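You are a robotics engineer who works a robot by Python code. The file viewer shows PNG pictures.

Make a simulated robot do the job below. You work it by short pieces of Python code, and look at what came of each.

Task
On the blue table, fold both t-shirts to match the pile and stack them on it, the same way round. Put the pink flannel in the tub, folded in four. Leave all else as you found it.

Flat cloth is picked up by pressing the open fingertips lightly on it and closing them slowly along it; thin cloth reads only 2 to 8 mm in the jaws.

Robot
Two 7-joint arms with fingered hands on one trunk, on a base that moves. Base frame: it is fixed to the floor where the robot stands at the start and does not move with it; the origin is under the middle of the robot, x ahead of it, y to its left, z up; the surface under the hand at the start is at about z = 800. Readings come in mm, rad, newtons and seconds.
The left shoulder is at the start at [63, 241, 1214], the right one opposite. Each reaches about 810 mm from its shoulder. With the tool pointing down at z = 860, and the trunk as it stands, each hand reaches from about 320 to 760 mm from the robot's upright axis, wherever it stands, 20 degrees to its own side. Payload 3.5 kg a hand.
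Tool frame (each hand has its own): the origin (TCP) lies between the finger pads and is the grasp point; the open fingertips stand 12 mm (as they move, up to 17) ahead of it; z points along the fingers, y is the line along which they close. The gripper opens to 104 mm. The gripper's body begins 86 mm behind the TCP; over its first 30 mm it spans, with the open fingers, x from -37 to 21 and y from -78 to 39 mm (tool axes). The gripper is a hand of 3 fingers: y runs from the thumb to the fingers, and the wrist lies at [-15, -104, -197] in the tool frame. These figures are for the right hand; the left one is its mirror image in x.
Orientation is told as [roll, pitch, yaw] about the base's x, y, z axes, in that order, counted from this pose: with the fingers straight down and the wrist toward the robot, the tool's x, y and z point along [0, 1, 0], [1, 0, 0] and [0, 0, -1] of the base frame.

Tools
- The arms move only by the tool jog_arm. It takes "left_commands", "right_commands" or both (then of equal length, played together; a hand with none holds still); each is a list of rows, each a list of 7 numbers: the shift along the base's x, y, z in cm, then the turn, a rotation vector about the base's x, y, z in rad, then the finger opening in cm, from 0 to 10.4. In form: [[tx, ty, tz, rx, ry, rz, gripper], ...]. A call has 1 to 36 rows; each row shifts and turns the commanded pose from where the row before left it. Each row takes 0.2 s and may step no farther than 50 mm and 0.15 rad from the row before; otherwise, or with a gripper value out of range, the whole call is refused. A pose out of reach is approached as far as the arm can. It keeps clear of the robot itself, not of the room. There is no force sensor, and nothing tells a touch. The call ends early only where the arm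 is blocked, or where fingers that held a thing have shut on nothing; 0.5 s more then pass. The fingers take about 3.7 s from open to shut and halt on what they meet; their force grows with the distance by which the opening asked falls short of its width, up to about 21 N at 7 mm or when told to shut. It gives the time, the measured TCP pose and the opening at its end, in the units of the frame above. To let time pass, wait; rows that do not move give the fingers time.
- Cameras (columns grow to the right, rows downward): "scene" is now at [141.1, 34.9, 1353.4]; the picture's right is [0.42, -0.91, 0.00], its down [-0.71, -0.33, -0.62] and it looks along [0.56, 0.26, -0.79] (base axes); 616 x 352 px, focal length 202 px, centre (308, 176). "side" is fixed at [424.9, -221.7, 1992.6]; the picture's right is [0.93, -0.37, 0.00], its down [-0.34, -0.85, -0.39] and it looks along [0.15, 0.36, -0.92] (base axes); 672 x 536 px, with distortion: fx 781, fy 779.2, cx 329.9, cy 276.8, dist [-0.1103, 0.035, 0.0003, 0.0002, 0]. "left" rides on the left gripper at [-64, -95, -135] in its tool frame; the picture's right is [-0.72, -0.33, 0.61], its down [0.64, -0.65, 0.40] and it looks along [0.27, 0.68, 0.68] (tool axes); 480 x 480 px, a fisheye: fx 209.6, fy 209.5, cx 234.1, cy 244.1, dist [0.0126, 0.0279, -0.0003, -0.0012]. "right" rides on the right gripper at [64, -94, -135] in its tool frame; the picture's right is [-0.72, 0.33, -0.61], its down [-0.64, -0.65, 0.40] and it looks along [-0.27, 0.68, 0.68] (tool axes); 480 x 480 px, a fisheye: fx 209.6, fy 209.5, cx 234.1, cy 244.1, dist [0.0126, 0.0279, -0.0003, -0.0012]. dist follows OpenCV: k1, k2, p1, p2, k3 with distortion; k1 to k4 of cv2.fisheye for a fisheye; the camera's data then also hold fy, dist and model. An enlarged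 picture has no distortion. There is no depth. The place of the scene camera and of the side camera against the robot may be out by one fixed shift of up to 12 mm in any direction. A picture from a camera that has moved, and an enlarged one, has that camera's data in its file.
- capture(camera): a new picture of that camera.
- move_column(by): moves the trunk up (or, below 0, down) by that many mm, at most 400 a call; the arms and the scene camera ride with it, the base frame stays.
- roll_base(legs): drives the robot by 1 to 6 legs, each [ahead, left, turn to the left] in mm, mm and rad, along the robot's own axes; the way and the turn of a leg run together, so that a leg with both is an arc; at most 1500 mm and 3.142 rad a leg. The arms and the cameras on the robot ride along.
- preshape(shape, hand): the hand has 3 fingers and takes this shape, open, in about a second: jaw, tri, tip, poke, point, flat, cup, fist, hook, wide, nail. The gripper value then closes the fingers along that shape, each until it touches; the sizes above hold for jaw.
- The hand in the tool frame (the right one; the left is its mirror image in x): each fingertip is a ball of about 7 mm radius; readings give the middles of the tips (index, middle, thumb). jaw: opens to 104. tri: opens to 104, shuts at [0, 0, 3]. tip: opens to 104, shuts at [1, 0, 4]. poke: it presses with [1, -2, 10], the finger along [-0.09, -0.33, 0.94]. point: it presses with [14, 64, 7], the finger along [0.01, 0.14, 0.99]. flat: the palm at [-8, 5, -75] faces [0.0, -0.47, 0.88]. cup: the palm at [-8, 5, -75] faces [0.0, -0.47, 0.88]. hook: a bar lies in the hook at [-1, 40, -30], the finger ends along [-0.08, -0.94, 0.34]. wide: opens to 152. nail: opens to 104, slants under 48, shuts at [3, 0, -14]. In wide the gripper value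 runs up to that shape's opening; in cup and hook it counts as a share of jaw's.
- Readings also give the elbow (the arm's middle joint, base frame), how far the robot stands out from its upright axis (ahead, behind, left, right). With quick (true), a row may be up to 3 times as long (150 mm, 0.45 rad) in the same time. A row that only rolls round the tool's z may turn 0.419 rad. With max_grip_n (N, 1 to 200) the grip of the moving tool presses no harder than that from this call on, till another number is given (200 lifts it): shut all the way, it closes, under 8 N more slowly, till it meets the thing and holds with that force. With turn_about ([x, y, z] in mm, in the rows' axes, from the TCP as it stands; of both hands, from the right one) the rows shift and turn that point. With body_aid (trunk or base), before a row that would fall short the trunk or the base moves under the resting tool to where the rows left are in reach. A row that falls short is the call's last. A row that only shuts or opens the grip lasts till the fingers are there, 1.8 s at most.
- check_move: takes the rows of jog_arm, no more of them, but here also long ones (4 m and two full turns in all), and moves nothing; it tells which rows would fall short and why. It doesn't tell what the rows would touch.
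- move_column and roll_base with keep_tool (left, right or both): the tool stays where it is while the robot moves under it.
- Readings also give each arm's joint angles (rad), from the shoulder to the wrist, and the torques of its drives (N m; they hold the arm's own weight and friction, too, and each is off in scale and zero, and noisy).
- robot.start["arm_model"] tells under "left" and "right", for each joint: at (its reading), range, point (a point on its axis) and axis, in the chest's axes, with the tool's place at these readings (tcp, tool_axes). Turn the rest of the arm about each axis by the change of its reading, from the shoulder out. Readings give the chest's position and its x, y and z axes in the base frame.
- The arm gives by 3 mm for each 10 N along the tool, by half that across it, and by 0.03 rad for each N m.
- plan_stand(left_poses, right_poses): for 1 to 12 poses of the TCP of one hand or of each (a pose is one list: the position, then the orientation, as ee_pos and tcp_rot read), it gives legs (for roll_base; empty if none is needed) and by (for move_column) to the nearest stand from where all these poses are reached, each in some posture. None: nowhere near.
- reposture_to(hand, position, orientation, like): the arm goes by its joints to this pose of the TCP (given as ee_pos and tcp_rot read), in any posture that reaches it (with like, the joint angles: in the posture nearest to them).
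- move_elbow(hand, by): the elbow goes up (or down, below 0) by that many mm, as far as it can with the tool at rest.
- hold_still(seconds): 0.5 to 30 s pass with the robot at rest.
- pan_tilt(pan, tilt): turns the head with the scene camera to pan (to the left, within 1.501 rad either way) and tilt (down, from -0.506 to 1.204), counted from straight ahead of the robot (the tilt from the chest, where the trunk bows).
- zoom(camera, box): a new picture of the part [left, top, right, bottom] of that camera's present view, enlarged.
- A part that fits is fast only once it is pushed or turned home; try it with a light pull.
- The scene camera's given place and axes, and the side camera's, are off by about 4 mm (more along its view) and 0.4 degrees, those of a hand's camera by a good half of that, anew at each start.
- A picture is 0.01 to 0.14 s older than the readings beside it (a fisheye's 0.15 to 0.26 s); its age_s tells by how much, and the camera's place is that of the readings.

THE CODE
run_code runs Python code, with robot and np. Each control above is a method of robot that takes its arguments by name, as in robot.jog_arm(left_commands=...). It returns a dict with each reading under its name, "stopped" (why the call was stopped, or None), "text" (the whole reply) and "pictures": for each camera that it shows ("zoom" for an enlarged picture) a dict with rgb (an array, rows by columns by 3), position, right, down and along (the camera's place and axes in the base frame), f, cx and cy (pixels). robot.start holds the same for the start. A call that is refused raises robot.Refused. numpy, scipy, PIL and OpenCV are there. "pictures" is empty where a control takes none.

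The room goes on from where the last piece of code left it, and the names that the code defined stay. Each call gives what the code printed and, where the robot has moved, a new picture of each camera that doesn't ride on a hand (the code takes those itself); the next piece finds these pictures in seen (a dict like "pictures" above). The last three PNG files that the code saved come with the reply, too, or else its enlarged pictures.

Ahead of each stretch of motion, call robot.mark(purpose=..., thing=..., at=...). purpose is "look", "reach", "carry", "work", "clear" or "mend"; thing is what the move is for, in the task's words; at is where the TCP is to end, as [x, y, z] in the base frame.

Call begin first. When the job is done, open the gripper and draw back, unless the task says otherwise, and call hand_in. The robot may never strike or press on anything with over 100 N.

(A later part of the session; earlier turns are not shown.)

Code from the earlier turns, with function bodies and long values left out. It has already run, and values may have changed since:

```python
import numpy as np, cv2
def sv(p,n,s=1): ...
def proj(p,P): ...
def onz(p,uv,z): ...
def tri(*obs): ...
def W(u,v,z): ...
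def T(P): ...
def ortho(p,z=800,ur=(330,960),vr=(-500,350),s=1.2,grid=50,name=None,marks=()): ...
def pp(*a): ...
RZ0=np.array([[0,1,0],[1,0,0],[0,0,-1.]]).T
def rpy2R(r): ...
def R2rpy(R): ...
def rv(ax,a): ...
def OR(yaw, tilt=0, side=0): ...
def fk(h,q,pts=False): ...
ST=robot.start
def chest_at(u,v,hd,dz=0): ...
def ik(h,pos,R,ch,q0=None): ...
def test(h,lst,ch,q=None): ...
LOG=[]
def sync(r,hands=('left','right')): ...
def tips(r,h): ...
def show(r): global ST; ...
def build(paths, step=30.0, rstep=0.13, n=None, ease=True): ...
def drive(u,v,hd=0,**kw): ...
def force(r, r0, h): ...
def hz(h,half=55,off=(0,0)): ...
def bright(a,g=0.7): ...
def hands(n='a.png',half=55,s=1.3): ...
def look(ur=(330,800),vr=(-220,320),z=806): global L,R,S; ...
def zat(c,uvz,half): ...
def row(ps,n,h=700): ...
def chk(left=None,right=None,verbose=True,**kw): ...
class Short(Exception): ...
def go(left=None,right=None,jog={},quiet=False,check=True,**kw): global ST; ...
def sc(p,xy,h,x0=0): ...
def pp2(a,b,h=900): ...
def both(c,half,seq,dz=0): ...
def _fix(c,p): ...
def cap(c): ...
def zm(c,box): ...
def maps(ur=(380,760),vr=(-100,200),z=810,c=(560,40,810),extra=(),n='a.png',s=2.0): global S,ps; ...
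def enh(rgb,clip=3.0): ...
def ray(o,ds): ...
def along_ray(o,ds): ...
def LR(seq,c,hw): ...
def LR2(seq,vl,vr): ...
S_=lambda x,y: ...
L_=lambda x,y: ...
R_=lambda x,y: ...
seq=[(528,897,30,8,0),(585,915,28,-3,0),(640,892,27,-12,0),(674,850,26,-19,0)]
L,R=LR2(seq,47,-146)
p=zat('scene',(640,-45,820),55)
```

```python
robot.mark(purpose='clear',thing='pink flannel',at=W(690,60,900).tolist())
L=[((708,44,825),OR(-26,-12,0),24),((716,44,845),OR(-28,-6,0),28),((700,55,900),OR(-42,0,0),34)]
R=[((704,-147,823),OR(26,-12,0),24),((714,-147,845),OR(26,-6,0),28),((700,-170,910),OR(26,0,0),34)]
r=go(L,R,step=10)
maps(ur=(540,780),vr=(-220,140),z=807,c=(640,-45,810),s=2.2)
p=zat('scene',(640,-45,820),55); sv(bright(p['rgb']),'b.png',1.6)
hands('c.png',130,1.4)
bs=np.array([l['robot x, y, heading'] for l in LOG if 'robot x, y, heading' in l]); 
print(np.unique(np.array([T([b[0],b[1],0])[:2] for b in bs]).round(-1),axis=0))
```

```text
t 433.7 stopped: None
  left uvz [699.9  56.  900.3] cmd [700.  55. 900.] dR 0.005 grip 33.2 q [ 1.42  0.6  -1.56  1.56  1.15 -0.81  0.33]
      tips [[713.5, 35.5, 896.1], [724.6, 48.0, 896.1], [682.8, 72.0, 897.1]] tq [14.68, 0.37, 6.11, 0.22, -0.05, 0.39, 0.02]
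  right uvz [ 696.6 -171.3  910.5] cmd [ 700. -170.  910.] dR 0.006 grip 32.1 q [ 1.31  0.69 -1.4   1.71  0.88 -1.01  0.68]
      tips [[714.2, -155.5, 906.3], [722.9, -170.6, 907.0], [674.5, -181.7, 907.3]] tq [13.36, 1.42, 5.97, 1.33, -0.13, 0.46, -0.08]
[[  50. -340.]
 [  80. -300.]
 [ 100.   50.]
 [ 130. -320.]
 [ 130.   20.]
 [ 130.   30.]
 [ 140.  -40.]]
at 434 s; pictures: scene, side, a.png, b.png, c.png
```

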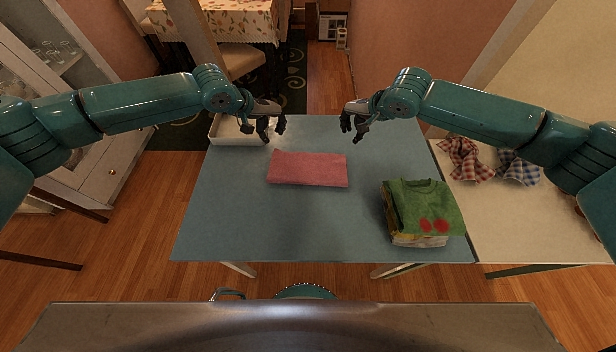

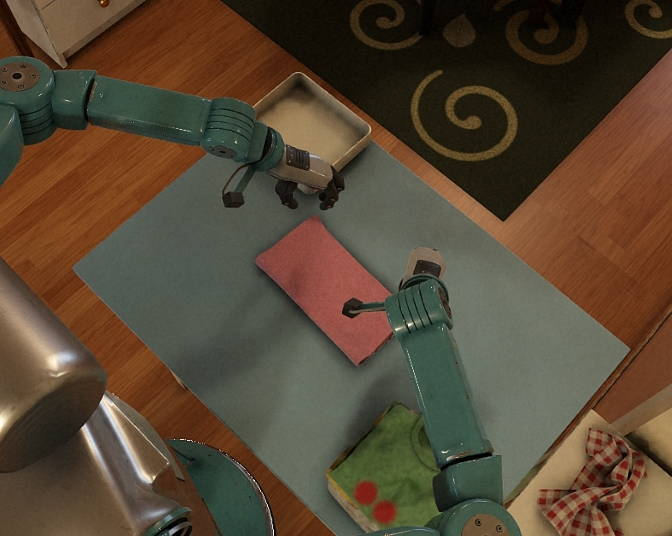

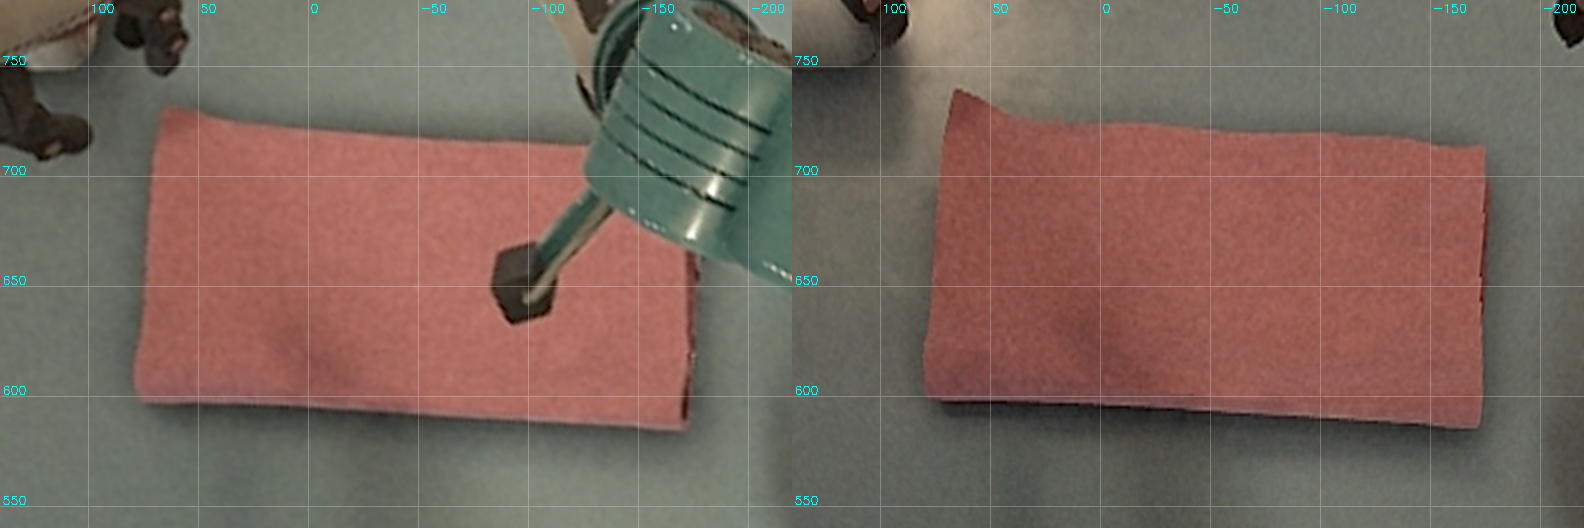

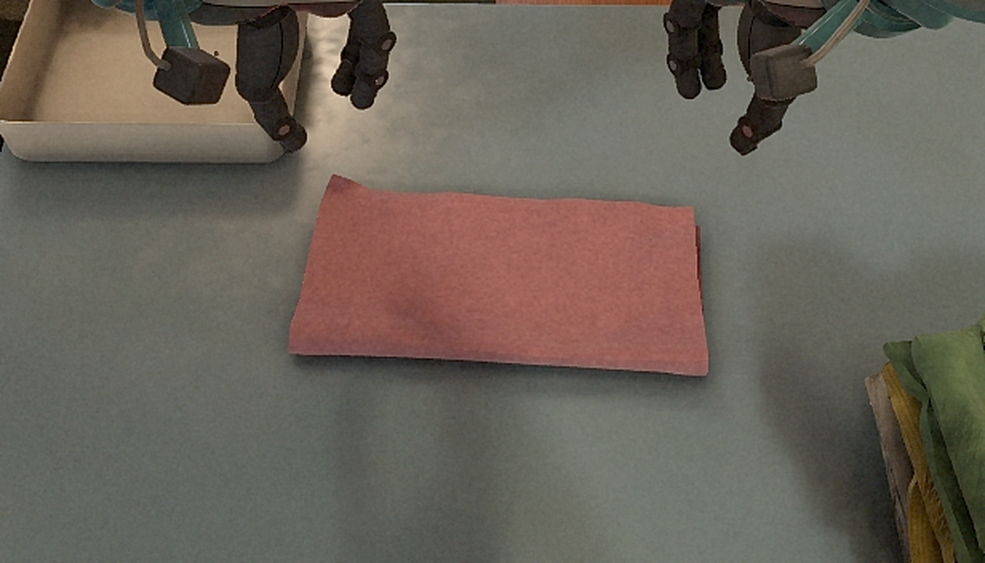

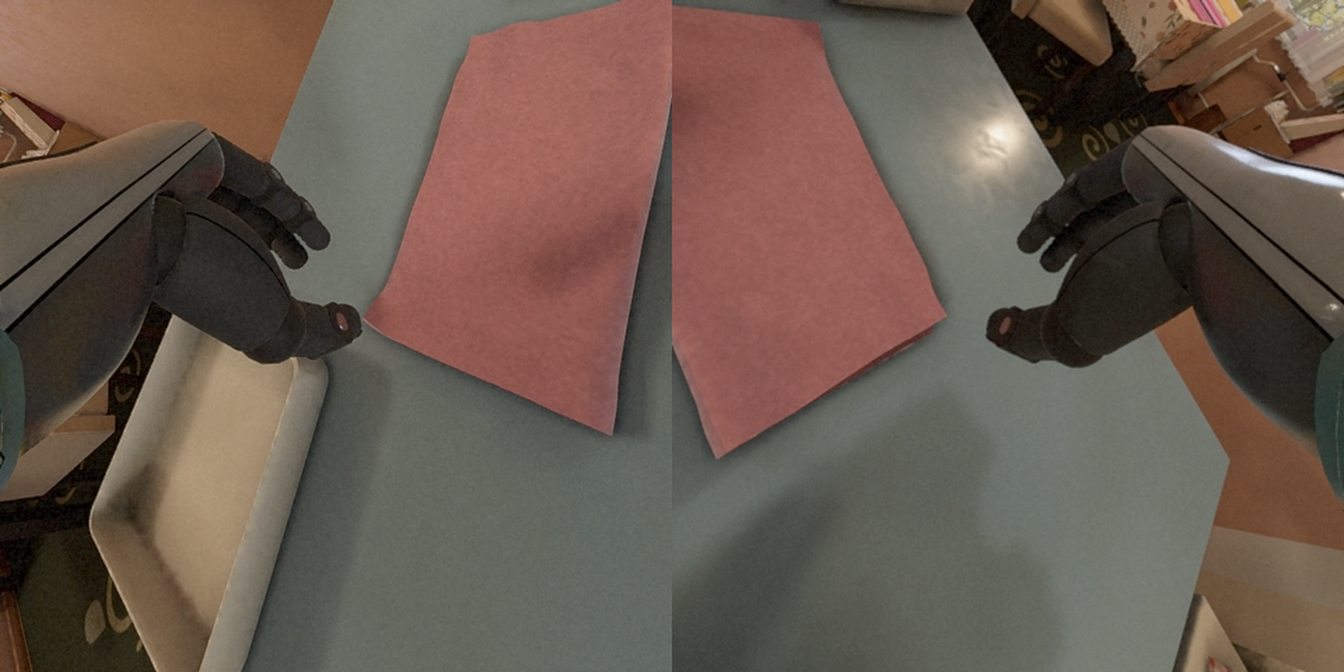

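```python
pl=cap('left'); c=proj(pl,W(690,65,808)); z=zm('left',[int(c[0]-50),int(c[1]-50),int(c[0]+50),int(c[1]+50)])
sv(bright(z['rgb']),'a.png',1.7)
print(robot.start['stands out'])
from scipy.spatial.transform import Rotation as Rot
def pose(u,v,z,*o):
    R=OR(*o); return W(u,v,z).tolist()+Rot.from_matrix(R@RZ0.T).as_euler('xyz').tolist()
print(pose(700,55,900,-42,0,0),ST['left_ee_pos'],ST['left_tcp_rot'])
PS=[(660,62,812,-92,2,0),(655,-50,915,-92,-5,0),(651,-160,830,-92,-20,0),(655,-55,815,-92,5,0),(830,170,960,-90,5,0),(830,240,830,-90,8,0)]
r=robot.plan_stand(left_poses=[pose(*p) for p in PS]); print(r['text'])
for (u,v,hd) in ((137,-43,0),(190,0,0),(200,-43,0),(200,-43,10),(215,-20,0)):
    print('base',u,v,hd); test('left',PS,chest_at(u,v,hd),np.array(ST['left_joint angles']))
```

```text
[550.0, 240.0, 530.0, 450.0]
[616.7354333003394, 335.65220885887607, 900.0, 0.0, 0.0, -0.31303828583761845] [616.3, 336.5, 900.3] [0.002, 0.0, -0.309]
legs: [[75.0, 75.0, 0.0], [0.0, 0.0, -0.524]]
by: -100.0
base 137 -43 0
left (660, 62, 812, -92, 2, 0) [ 1.06  0.45 -1.13  1.12  1.64 -1.13 -1.21] err 0.0 0.000 margin 0.85 elbow [ 437.  304. 1056.]
left (655, -50, 915, -92, -5, 0) [ 1.33  0.24 -1.29  1.23  1.55 -1.2  -0.74] err 0.0 0.000 margin 0.64 elbow [ 484.  243. 1116.]
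left (651, -160, 830, -92, -20, 0) [ 1.35 -0.38 -1.57  0.42  1.54 -1.11 -0.85] err 8.6 0.020 margin 0.02 elbow [ 455.   59. 1124.]
left (655, -55, 815, -92, 5, 0) [ 1.09  0.2  -1.18  1.02  1.59 -1.03 -1.09] err 0.0 0.000 margin 0.60 elbow [ 455.  232. 1052.]
left (830, 170, 960, -90, 5, 0) [ 1.51  0.21 -0.69  0.2   1.44 -1.49 -1.66] err 45.8 0.114 margin 0.16 elbow [ 499.  241. 1183.]
left (830, 240, 830, -90, 8, 0) [ 1.29  0.29 -0.43  0.2   1.27 -1.39 -1.89] err 74.2 0.180 margin 0.16 elbow [ 481.  272. 1124.]
base 190 0 0
left (660, 62, 812, -92, 2, 0) [ 1.02  0.5  -1.23  1.42  1.55 -1.01 -0.95] err 0.0 0.000 margin 0.90 elbow [ 478.  362. 1050.]
left (655, -50, 915, -92, -5, 0) [ 1.32  0.22 -1.36  1.43  1.45 -1.14 -0.5 ] err 0.0 0.000 margin 0.63 elbow [ 536.  280. 1111.]
left (651, -160, 830, -92, -20, 0) [ 1.31 -0.38 -1.57  0.64  1.41 -1.11 -0.6 ] err 6.6 0.016 margin 0.02 elbow [ 504.  102. 1114.]
left (655, -55, 815, -92, 5, 0) [ 1.04  0.22 -1.27  1.27  1.45 -0.94 -0.83] err 0.0 0.000 margin 0.62 elbow [ 498.  280. 1039.]
left (830, 170, 960, -90, 5, 0) [ 1.51  0.16 -0.83  0.2   1.57 -1.52 -1.61] err 8.9 0.022 margin 0.17 elbow [ 554.  267. 1180.]
left (830, 240, 830, -90, 8, 0) [ 1.27  0.25 -0.56  0.2   1.4  -1.42 -1.86] err 35.9 0.088 margin 0.16 elbow [ 534.  302. 1116.]
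base 200 -43 0
left (660, 62, 812, -92, 2, 0) [ 0.99  0.62 -1.2   1.49  1.59 -1.02 -1.  ] err 0.0 0.000 margin 0.99 elbow [ 470.  352. 1053.]
left (655, -50, 915, -92, -5, 0) [ 1.29  0.37 -1.33  1.58  1.46 -1.16 -0.5 ] err 0.0 0.000 margin 0.77 elbow [ 536.  280. 1107.]
left (651, -160, 830, -92, -20, 0) [ 1.27 -0.2  -1.5   0.93  1.29 -1.18 -0.5 ] err 0.0 0.000 margin 0.20 elbow [ 529.  110. 1097.]
left (655, -55, 815, -92, 5, 0) [ 0.98  0.35 -1.21  1.41  1.43 -0.98 -0.83] err 0.0 0.000 margin 0.76 elbow [ 493.  277. 1032.]
left (830, 170, 960, -90, 5, 0) [ 1.51  0.23 -0.84  0.2   1.59 -1.58 -1.66] err 6.0 0.015 margin 0.17 elbow [ 561.  246. 1179.]
left (830, 240, 830, -90, 8, 0) [ 1.27  0.33 -0.57  0.2   1.42 -1.46 -1.91] err 36.4 0.090 margin 0.16 elbow [ 539.  279. 1117.]
base 200 -43 10
left (660, 62, 812, -92, 2, 0) [ 1.07  0.35 -1.25  1.25  1.6  -1.1  -1.12] err 0.0 0.000 margin 0.75 elbow [ 447.  323. 1050.]
left (655, -50, 915, -92, -5, 0) [ 1.34  0.11 -1.38  1.34  1.53 -1.17 -0.65] err 0.0 0.000 margin 0.51 elbow [ 503.  259. 1115.]
left (651, -160, 830, -92, -20, 0) [ 1.28 -0.38 -1.57  0.8   1.36 -1.13 -0.62] err 16.5 0.039 margin 0.02 elbow [ 489.  111. 1107.]
left (655, -55, 815, -92, 5, 0) [ 1.07  0.1  -1.29  1.14  1.52 -1.01 -0.99] err 0.0 0.000 margin 0.50 elbow [ 468.  250. 1043.]
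left (830, 170, 960, -90, 5, 0) [ 1.52  0.03 -0.81  0.2   1.52 -1.51 -1.65] err 32.3 0.080 margin 0.16 elbow [ 520.  246. 1182.]
left (830, 240, 830, -90, 8, 0) [ 1.3   0.13 -0.52  0.2   1.29 -1.41 -1.89] err 60.7 0.148 margin 0.16 elbow [ 500.  278. 1121.]
base 215 -20 0
left (660, 62, 812, -92, 2, 0) [ 0.99  0.61 -1.25  1.56  1.54 -0.98 -0.91] err 0.0 0.000 margin 0.96 elbow [ 487.  371. 1052.]
left (655, -50, 915, -92, -5, 0) [ 1.3   0.32 -1.36  1.6   1.42 -1.14 -0.42] err 0.0 0.000 margin 0.72 elbow [ 554.  289. 1107.]
left (651, -160, 830, -92, -20, 0) [ 1.26 -0.26 -1.51  0.9   1.27 -1.18 -0.46] err 0.0 0.000 margin 0.14 elbow [ 538.  114. 1097.]
left (655, -55, 815, -92, 5, 0) [ 0.98  0.32 -1.24  1.44  1.38 -0.95 -0.75] err 0.0 0.000 margin 0.72 elbow [ 509.  290. 1029.]
left (830, 170, 960, -90, 5, 0) [ 1.43  0.35 -1.    0.54  1.76 -1.51 -1.46] err 0.0 0.000 margin 0.49 elbow [ 565.  300. 1154.]
left (830, 240, 830, -90, 8, 0) [ 1.27  0.3  -0.67  0.2   1.52 -1.46 -1.89] err 23.8 0.059 margin 0.16 elbow [ 556.  294. 1114.]
at 434 s; pictures: scene, side, a.png
```

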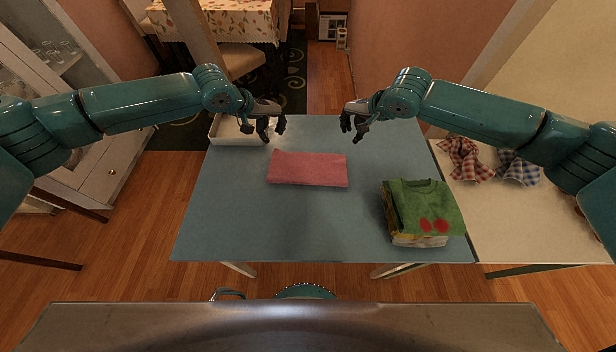

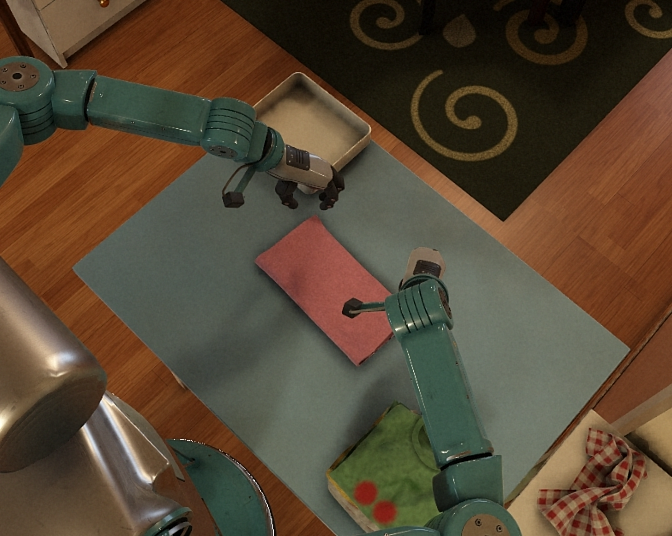

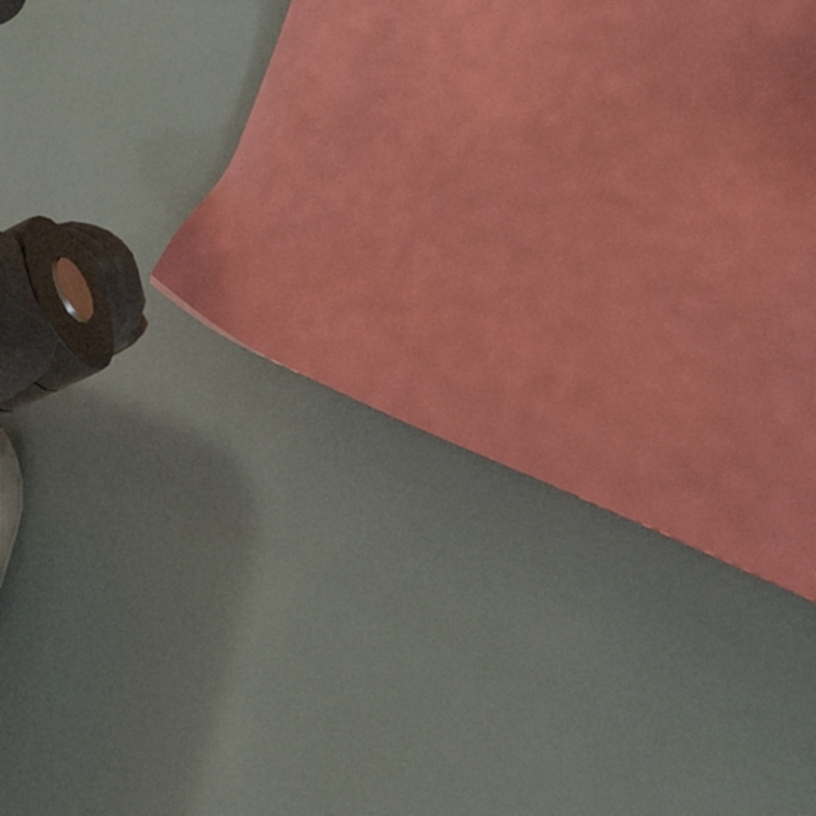

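```python
S=cap('side')
sv(ortho(S,z=790,ur=(0,500),vr=(-300,350),s=1.5),'a.png')
for (u,v,hd) in ((140,0,-30),(145,30,-30),(140,20,-35),(150,40,-25)):
    print('base',u,v,hd); test('left',PS,chest_at(u,v,hd),np.array(ST['left_joint angles']))
```

```text
base 140 0 -30
left (660, 62, 812, -92, 2, 0) [ 0.67  1.23 -1.03  1.74  1.76 -0.7  -0.94] err 0.0 0.000 margin 0.78 elbow [ 521.  376. 1116.]
left (655, -50, 915, -92, -5, 0) [ 1.09  0.98 -1.11  1.85  1.43 -1.08 -0.33] err 0.0 0.000 margin 0.66 elbow [ 576.  299. 1118.]
left (651, -160, 830, -92, -20, 0) [ 1.22  0.44 -1.35  1.32  1.23 -1.18 -0.24] err 0.0 0.000 margin 0.82 elbow [ 589.  136. 1090.]
left (655, -55, 815, -92, 5, 0) [ 0.76  0.92 -1.    1.68  1.46 -0.77 -0.65] err 0.0 0.000 margin 0.84 elbow [ 544.  306. 1062.]
left (830, 170, 960, -90, 5, 0) [ 1.09  1.09 -0.74  0.92  1.9  -1.46 -1.36] err 0.0 0.000 margin 0.55 elbow [ 568.  329. 1142.]
left (830, 240, 830, -90, 8, 0) [ 1.05  0.85 -0.43  0.2   1.64 -1.53 -1.96] err 10.6 0.026 margin 0.17 elbow [ 583.  275. 1111.]
base 145 30 -30
left (660, 62, 812, -92, 2, 0) [ 0.76  1.17 -1.11  1.75  1.67 -0.68 -0.82] err 0.0 0.000 margin 0.76 elbow [ 537.  391. 1108.]
left (655, -50, 915, -92, -5, 0) [ 1.15  0.9  -1.17  1.82  1.39 -1.08 -0.27] err 0.0 0.000 margin 0.70 elbow [ 591.  304. 1116.]
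left (651, -160, 830, -92, -20, 0) [ 1.24  0.34 -1.37  1.21  1.23 -1.18 -0.24] err 0.0 0.000 margin 0.74 elbow [ 589.  136. 1092.]
left (655, -55, 815, -92, 5, 0) [ 0.81  0.85 -1.04  1.65  1.39 -0.78 -0.57] err 0.0 0.000 margin 0.86 elbow [ 556.  314. 1055.]
left (830, 170, 960, -90, 5, 0) [ 1.07  1.07 -0.73  1.01  1.88 -1.41 -1.27] err 0.0 0.000 margin 0.60 elbow [ 573.  356. 1137.]
left (830, 240, 830, -90, 8, 0) [ 1.06  0.81 -0.47  0.22  1.66 -1.51 -1.92] err 1.9 0.005 margin 0.18 elbow [ 591.  293. 1107.]
base 140 20 -35
left (660, 62, 812, -92, 2, 0) [ 0.66  1.33 -1.09  1.8   1.8  -0.58 -0.91] err 0.0 0.000 margin 0.71 elbow [ 545.  380. 1137.]
left (655, -50, 915, -92, -5, 0) [ 1.06  1.07 -1.09  1.91  1.41 -1.04 -0.27] err 0.0 0.000 margin 0.61 elbow [ 592.  304. 1126.]
left (651, -160, 830, -92, -20, 0) [ 1.2   0.51 -1.34  1.37  1.22 -1.18 -0.18] err 0.0 0.000 margin 0.83 elbow [ 604.  140. 1090.]
left (655, -55, 815, -92, 5, 0) [ 0.73  1.01 -1.01  1.73  1.44 -0.69 -0.57] err 0.0 0.000 margin 0.78 elbow [ 565.  313. 1075.]
left (830, 170, 960, -90, 5, 0) [ 0.87  1.21 -0.58  1.05  1.94 -1.41 -1.31] err 0.0 0.000 margin 0.60 elbow [ 571.  350. 1143.]
left (830, 240, 830, -90, 8, 0) [ 0.96  0.93 -0.37  0.22  1.68 -1.54 -1.95] err 1.4 0.004 margin 0.19 elbow [ 595.  281. 1107.]
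base 150 40 -25
left (660, 62, 812, -92, 2, 0) [ 0.85  1.01 -1.14  1.69  1.59 -0.77 -0.78] err 0.0 0.000 margin 0.82 elbow [ 530.  395. 1086.]
left (655, -50, 915, -92, -5, 0) [ 1.21  0.73 -1.22  1.72  1.38 -1.1  -0.29] err 0.0 0.000 margin 0.79 elbow [ 586.  302. 1111.]
left (651, -160, 830, -92, -20, 0) [ 1.27  0.15 -1.39  1.03  1.25 -1.17 -0.33] err 0.0 0.000 margin 0.55 elbow [ 569.  129. 1095.]
left (655, -55, 815, -92, 5, 0) [ 0.87  0.69 -1.07  1.56  1.36 -0.84 -0.59] err 0.0 0.000 margin 0.95 elbow [ 546.  311. 1042.]
left (830, 170, 960, -90, 5, 0) [ 1.19  0.92 -0.83  0.94  1.83 -1.41 -1.26] err 0.0 0.000 margin 0.59 elbow [ 573.  358. 1136.]
left (830, 240, 830, -90, 8, 0) [ 1.14  0.7  -0.53  0.21  1.62 -1.48 -1.89] err 4.1 0.010 margin 0.17 elbow [ 584.  304. 1109.]
at 434 s; pictures: a.png
```

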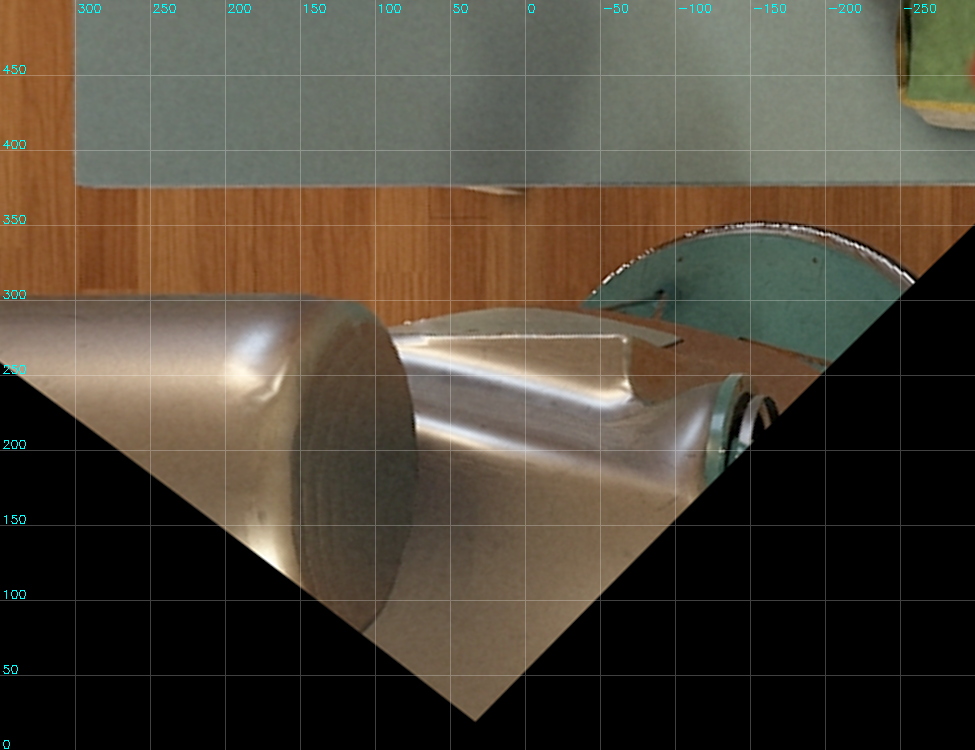

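```python
robot.mark(purpose='reach',thing='pink flannel',at=W(661,64,870).tolist())
L=[((661,64,870),OR(-93,2,0),34)]
R=[((620,-230,1000),OR(24,3,0),34),((530,-300,1050),OR(22,8,0),34)]
print(chk(L,R))
r=go(L,R,step=30,quiet=True)
r=drive(160,35,-30,keep_tool='left')
r=robot.pan_tilt(pan=0.52,tilt=1.0); ST=r
maps(ur=(540,780),vr=(-220,140),z=807,c=(640,-45,810),s=2.2)
```

```text
Traceback (most recent call last):
  File "code186", line 4, in <module>
    print(chk(L,R))
          ~~~^^^^^
  File "code24", line 5, in chk
    out,end=build(paths,**kw)
            ~~~~~^^^^^^^^^^^^
  File "code9", line 39, in build
    Rr=Slerp(s,Rs)(t); g=np.interp(t,s,G)
       ~~~~~^^^^^^
ValueError: Expected number of rotations to be equal to number of timestamps given, got 3 rotations and 2 timestamps.
at 434 s; pictures: none, as the robot has not moved
```

```python
robot.mark(purpose='reach',thing='pink flannel',at=W(661,64,870).tolist())
L=[((680,60,888),OR(-68,1,0),34),((661,64,870),OR(-93,2,0),34)]
R=[((620,-230,1000),OR(24,3,0),34),((530,-300,1050),OR(22,8,0),34)]
print(chk(L,R))
r=go(L,R,step=30,quiet=True)
r=drive(160,35,-30,keep_tool='left')
r=robot.pan_tilt(pan=0.52,tilt=1.0); ST=r
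maps(ur=(540,780),vr=(-220,140),z=807,c=(640,-45,810),s=2.2)
```

```text
11 rows: right hand would fall short: row 10, 11 (row 10: joint 4 at its end (1 is at the shoulder); short by 5.0 mm and 0.0 rad; the last pose is in reach with the trunk moved by 50.0 mm; with body_aid the robot looks for a place from which the rows are in reach)
False
11 rows: right hand would fall short: row 10, 11 (row 10: joint 4 at its end (1 is at the shoulder); short by 5.0 mm and 0.0 rad; the last pose is in reach with the trunk moved by 50.0 mm; with body_aid the robot looks for a place from which the rows are in reach)
Traceback (most recent call last):
  File "code187", line 5, in <module>
    r=go(L,R,step=30,quiet=True)
  File "code24", line 14, in go
    if check and not chk(left,right,verbose=False,**kw): raise Short('not moved')
                                                         ^^^^^^^^^^^^^^^^^^^^^^^^
Short: not moved
at 434 s; pictures: scene, side
```

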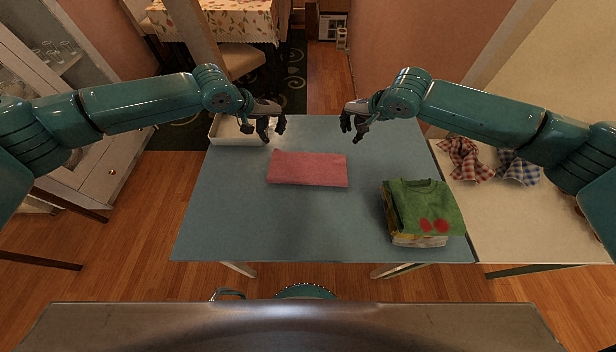

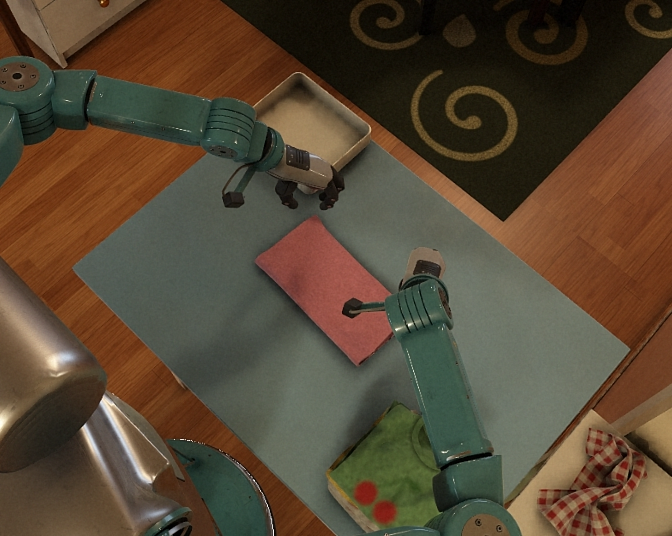

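```python
robot.mark(purpose='reach',thing='pink flannel',at=W(661,64,870).tolist())
L=[((680,60,888),OR(-68,1,0),34),((661,64,870),OR(-93,2,0),34)]
R=[((645,-210,975),OR(26,2,0),34),((580,-260,1020),OR(26,4,0),34)]
r=go(L,R,step=30,quiet=True)
r=drive(160,35,-30,keep_tool='left')
r=robot.pan_tilt(pan=0.52,tilt=1.0); ST=r
maps(ur=(540,780),vr=(-220,140),z=807,c=(640,-45,810),s=2.2)
```

```text
t 440.8 stopped: None
  left uvz [660.7  64.8 870.1] cmd [660.7  64.8 870.1] dR 0.000 grip 33.2 q [ 1.16  1.29 -1.45  1.91  1.74 -0.67 -0.72]
      tips [[653.2, 41.4, 866.7], [669.9, 40.5, 866.7], [662.4, 88.2, 866.1]] tq [7.97, 4.79, 5.95, 0.61, 0.46, 0.4, -0.03]
  right uvz [ 425.5 -376.9 1020.3] cmd [ 425.5 -376.9 1020.3] dR 0.000 grip 32.3 q [ 1.38  1.24 -1.23  2.35  1.07 -1.11  0.73]
      tips [[448.9, -372.2, 1017.7], [448.8, -389.5, 1018.5], [401.5, -374.7, 1015.4]] tq [8.41, 2.2, 5.09, 0.35, -0.26, 0.48, -0.04]
base [153.7  33.4   0. ] -29.6
at 442 s; pictures: scene, side, a.png
```

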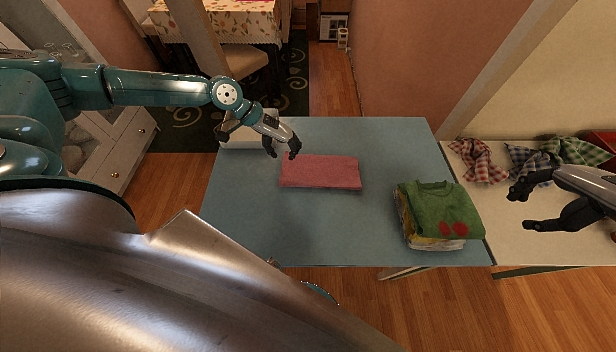

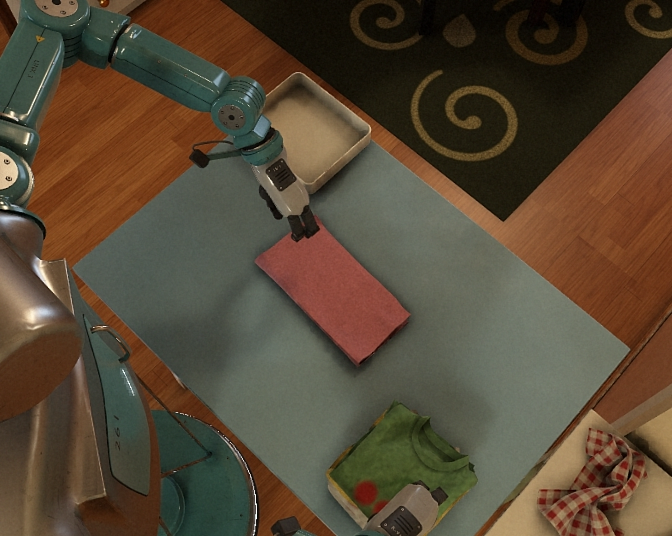

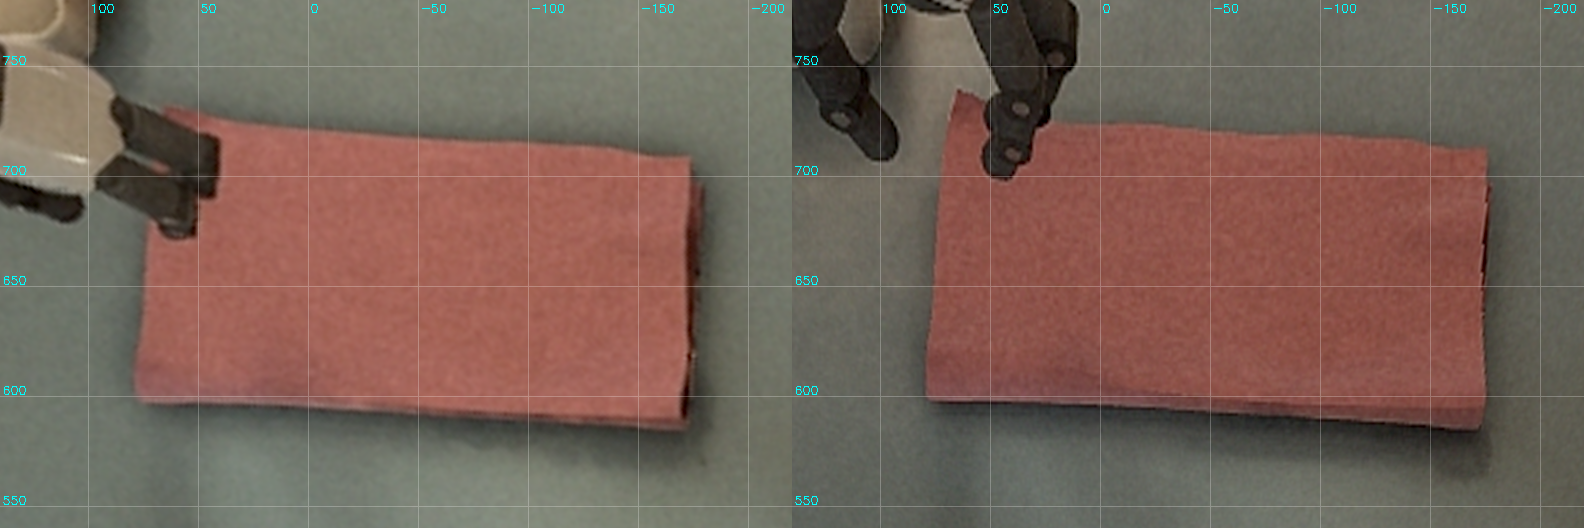

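```python
robot.mark(purpose='reach',thing='pink flannel',at=W(656,59,813).tolist())
r=go(left=[((656,60,832),OR(-93,5,0),36),((656,59,813),OR(-93,5,0),36)],step=14)
z=hz('left',60); p=zat('scene',(656,60,815),35)
sv(bright(z['rgb']),'a.png',1.6); sv(bright(p['rgb']),'b.png',1.4)
```

```text
t 443.8 stopped: None
  left uvz [655.9  58.2 814.4] cmd [656.  59. 813.] dR 0.003 grip 35.2 q [ 1.01  1.21 -1.46  1.79  1.82 -0.53 -0.9 ]
      tips [[648.4, 34.6, 812.3], [665.2, 33.4, 812.8], [656.9, 82.2, 809.3]] tq [7.39, 4.62, 4.08, 0.77, -0.1, 0.29, 0.0]
  right uvz [ 425.1 -376.9 1020.4] cmd [ 425.5 -376.9 1020.3] dR 0.000 grip 32.3 q [ 1.38  1.24 -1.23  2.35  1.07 -1.11  0.73]
      tips [[448.5, -372.2, 1017.8], [448.3, -389.5, 1018.6], [401.1, -374.7, 1015.5]] tq [7.72, 2.46, 5.17, 0.13, -0.31, 0.55, -0.05]
at 444 s; pictures: scene, side, a.png, b.png
```

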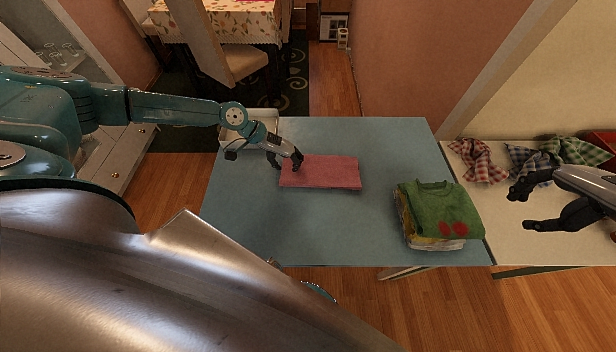

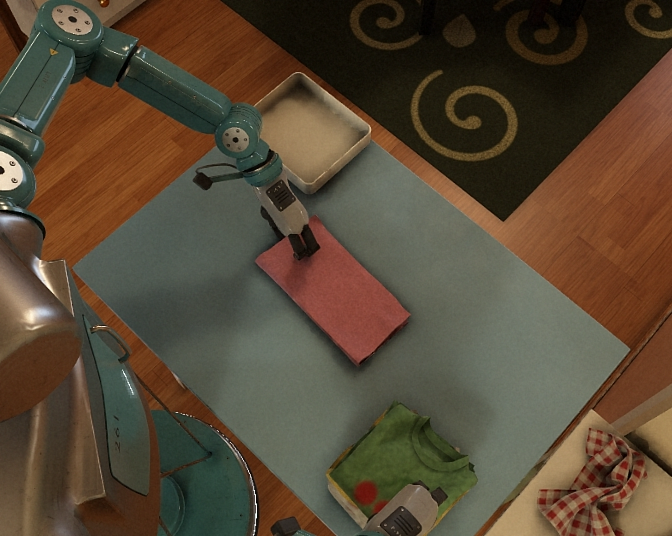

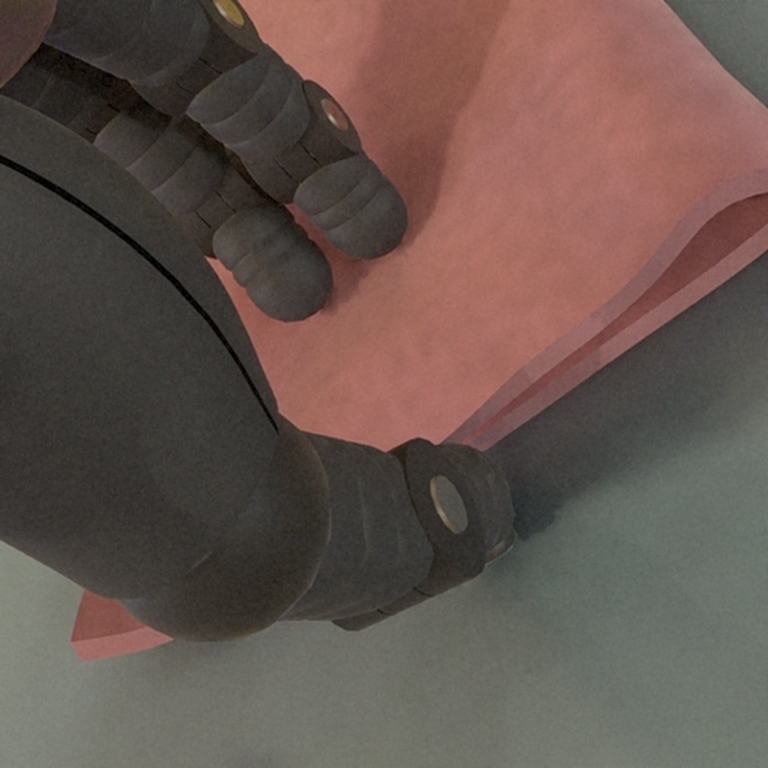

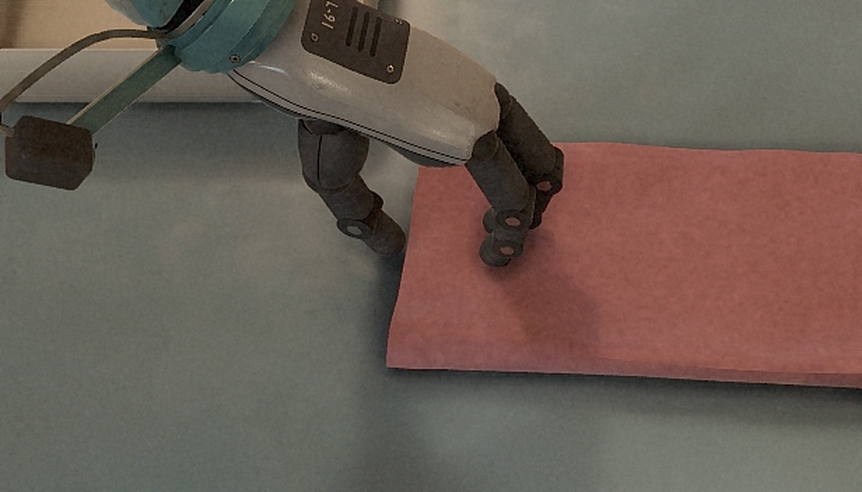

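```python
robot.mark(purpose='work',thing='pink flannel',at=W(655,40,845).tolist())
r=go(left=[((655.5,47,811.5),OR(-93,4,0),0)],n=10,ease=False,jog=dict(max_grip_n=12))
z=hz('left',60)
sv(bright(z['rgb']),'a.png',1.6)
p=zat('scene',(656,40,815),35);sv(bright(p['rgb']),'b.png',1.4)
```

```text
t 446.2 stopped: None
  left uvz [655.2  47.2 814.2] cmd [655.5  47.  811.5] dR 0.009 grip 15.0 q [ 1.03  1.18 -1.47  1.8   1.75 -0.53 -0.81]
      tips [[647.7, 36.4, 811.8], [666.3, 34.5, 813.3], [654.5, 55.8, 812.0]] tq [7.36, 3.97, 3.54, 1.06, 0.1, 0.1, -0.01]
  right uvz [ 425.  -376.7 1020.4] cmd [ 425.5 -376.9 1020.3] dR 0.000 grip 32.3 q [ 1.38  1.24 -1.23  2.35  1.07 -1.11  0.73]
      tips [[448.4, -372.0, 1017.8], [448.3, -389.4, 1018.6], [401.0, -374.6, 1015.5]] tq [8.13, 2.61, 5.16, 0.23, -0.28, 0.53, -0.04]
at 446 s; pictures: scene, side, a.png, b.png
```

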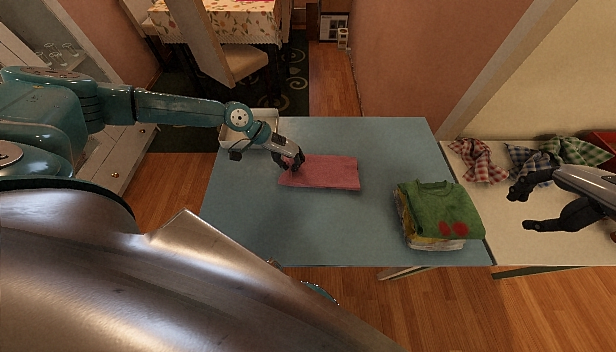

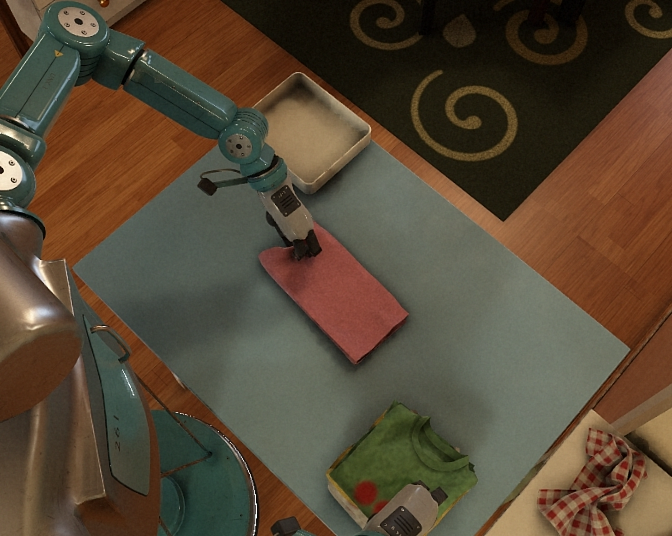

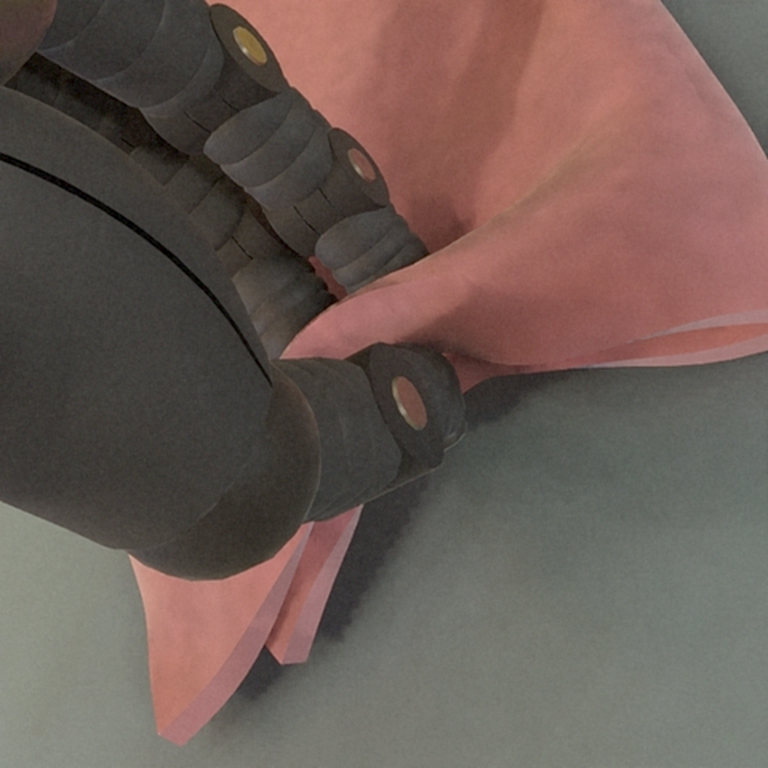

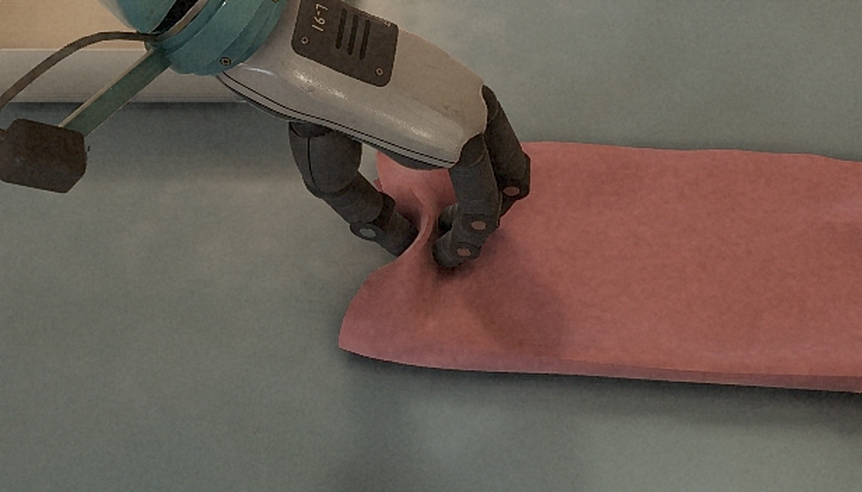

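```python
r=go(left=[((655,40,840),OR(-93,3,0),0),((654.5,28,865),OR(-93,0,0),0)],step=10)
z=hz('left',75)
sv(bright(z['rgb']),'a.png',1.6)
p=zat('scene',(656,-30,825),50);sv(bright(p['rgb']),'b.png',1.6)
q=zat('side',(656,-30,825),90);sv(bright(q['rgb']),'c.png',1.4)
```

```text
t 448.1 stopped: None
  left uvz [654.8  27.6 865.3] cmd [654.5  28.  865. ] dR 0.003 grip 12.1 q [ 1.18  1.17 -1.45  1.91  1.57 -0.71 -0.51]
      tips [[649.0, 16.6, 861.8], [665.8, 16.0, 862.9], [654.5, 36.0, 863.0]] tq [9.99, 3.18, 5.94, 1.36, 0.32, 0.34, 0.02]
  right uvz [ 425.3 -377.  1020.3] cmd [ 425.5 -376.9 1020.3] dR 0.000 grip 32.3 q [ 1.38  1.24 -1.23  2.35  1.07 -1.11  0.73]
      tips [[448.7, -372.3, 1017.7], [448.6, -389.6, 1018.5], [401.3, -374.9, 1015.4]] tq [8.02, 2.68, 5.25, 0.32, -0.28, 0.59, -0.04]
at 448 s; pictures: scene, side, a.png, b.png, c.png
```

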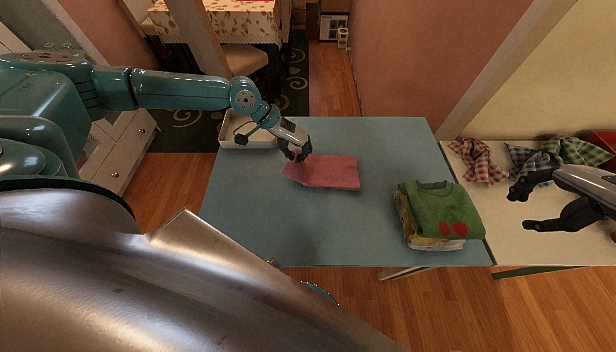

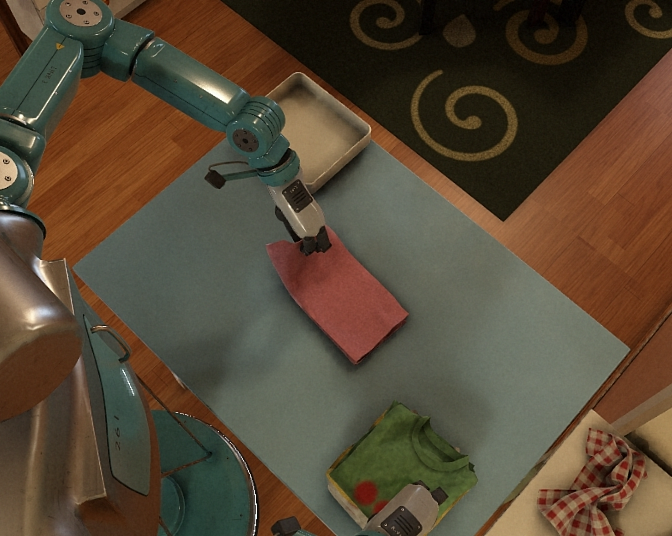

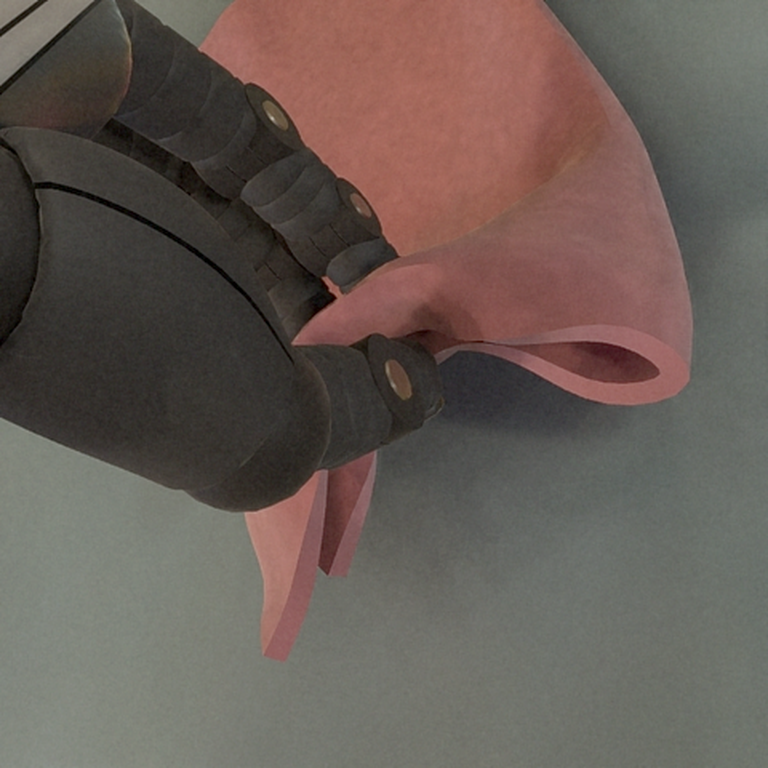

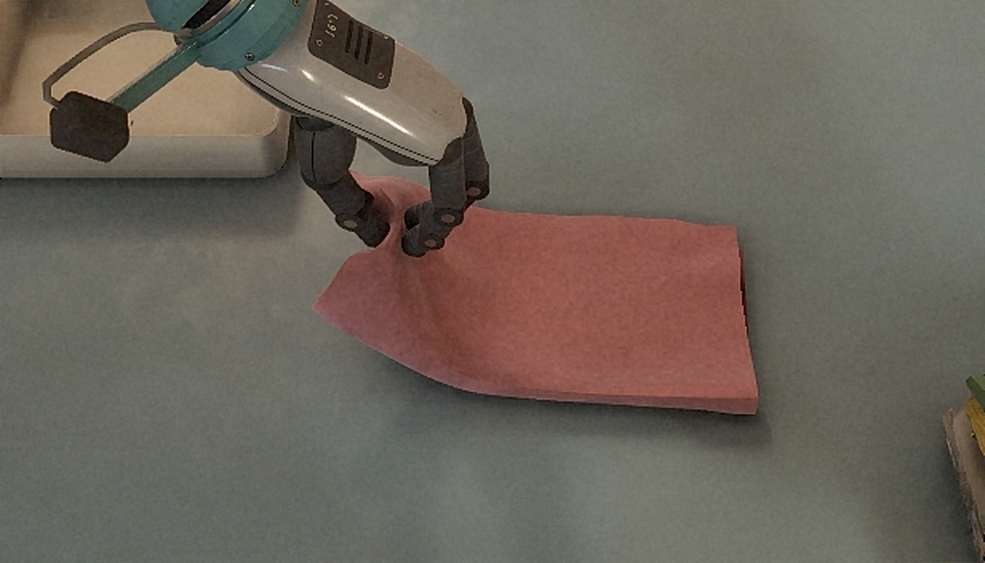

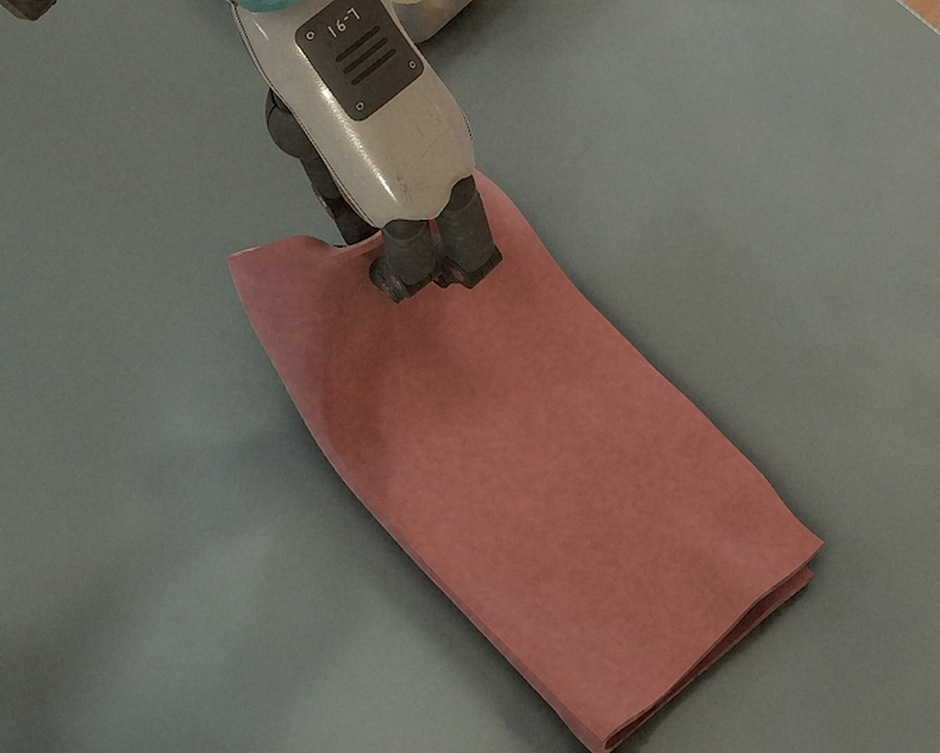

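```python
robot.mark(purpose='work',thing='pink flannel',at=W(646,-148,832).tolist())
r=go(left=[((653,-5,898),OR(-93,-4,0),0),((651,-55,913),OR(-93,-10,0),0),((648.5,-102,893),OR(-93,-16,0),0),((647,-130,860),OR(-93,-20,0),0)],step=13)
z=hz('left',90)
sv(bright(z['rgb']),'a.png',1.6)
maps(ur=(540,780),vr=(-220,80),z=810,c=(640,-85,820),s=2.6,n='b.png')
q=zat('side',(656,-100,825),70);sv(bright(q['rgb']),'c.png',1.4)
```

```text
t 452.0 stopped: None
  left uvz [ 646.6 -129.9  860.5] cmd [ 647. -130.  860.] dR 0.005 grip 12.1 q [ 1.4   0.47 -1.57  1.44  1.37 -1.11 -0.12]
      tips [[641.0, -139.0, 853.4], [657.0, -140.2, 854.5], [646.1, -122.1, 862.1]] tq [14.54, 0.71, 5.66, 0.78, 0.05, 0.36, -0.07]
  right uvz [ 425.3 -376.8 1020.4] cmd [ 425.5 -376.9 1020.3] dR 0.000 grip 32.3 q [ 1.38  1.24 -1.23  2.35  1.07 -1.11  0.74]
      tips [[448.7, -372.1, 1017.8], [448.6, -389.4, 1018.6], [401.3, -374.6, 1015.5]] tq [7.78, 3.11, 5.25, 0.16, -0.28, 0.56, -0.04]
at 452 s; pictures: scene, side, a.png, b.png, c.png
```

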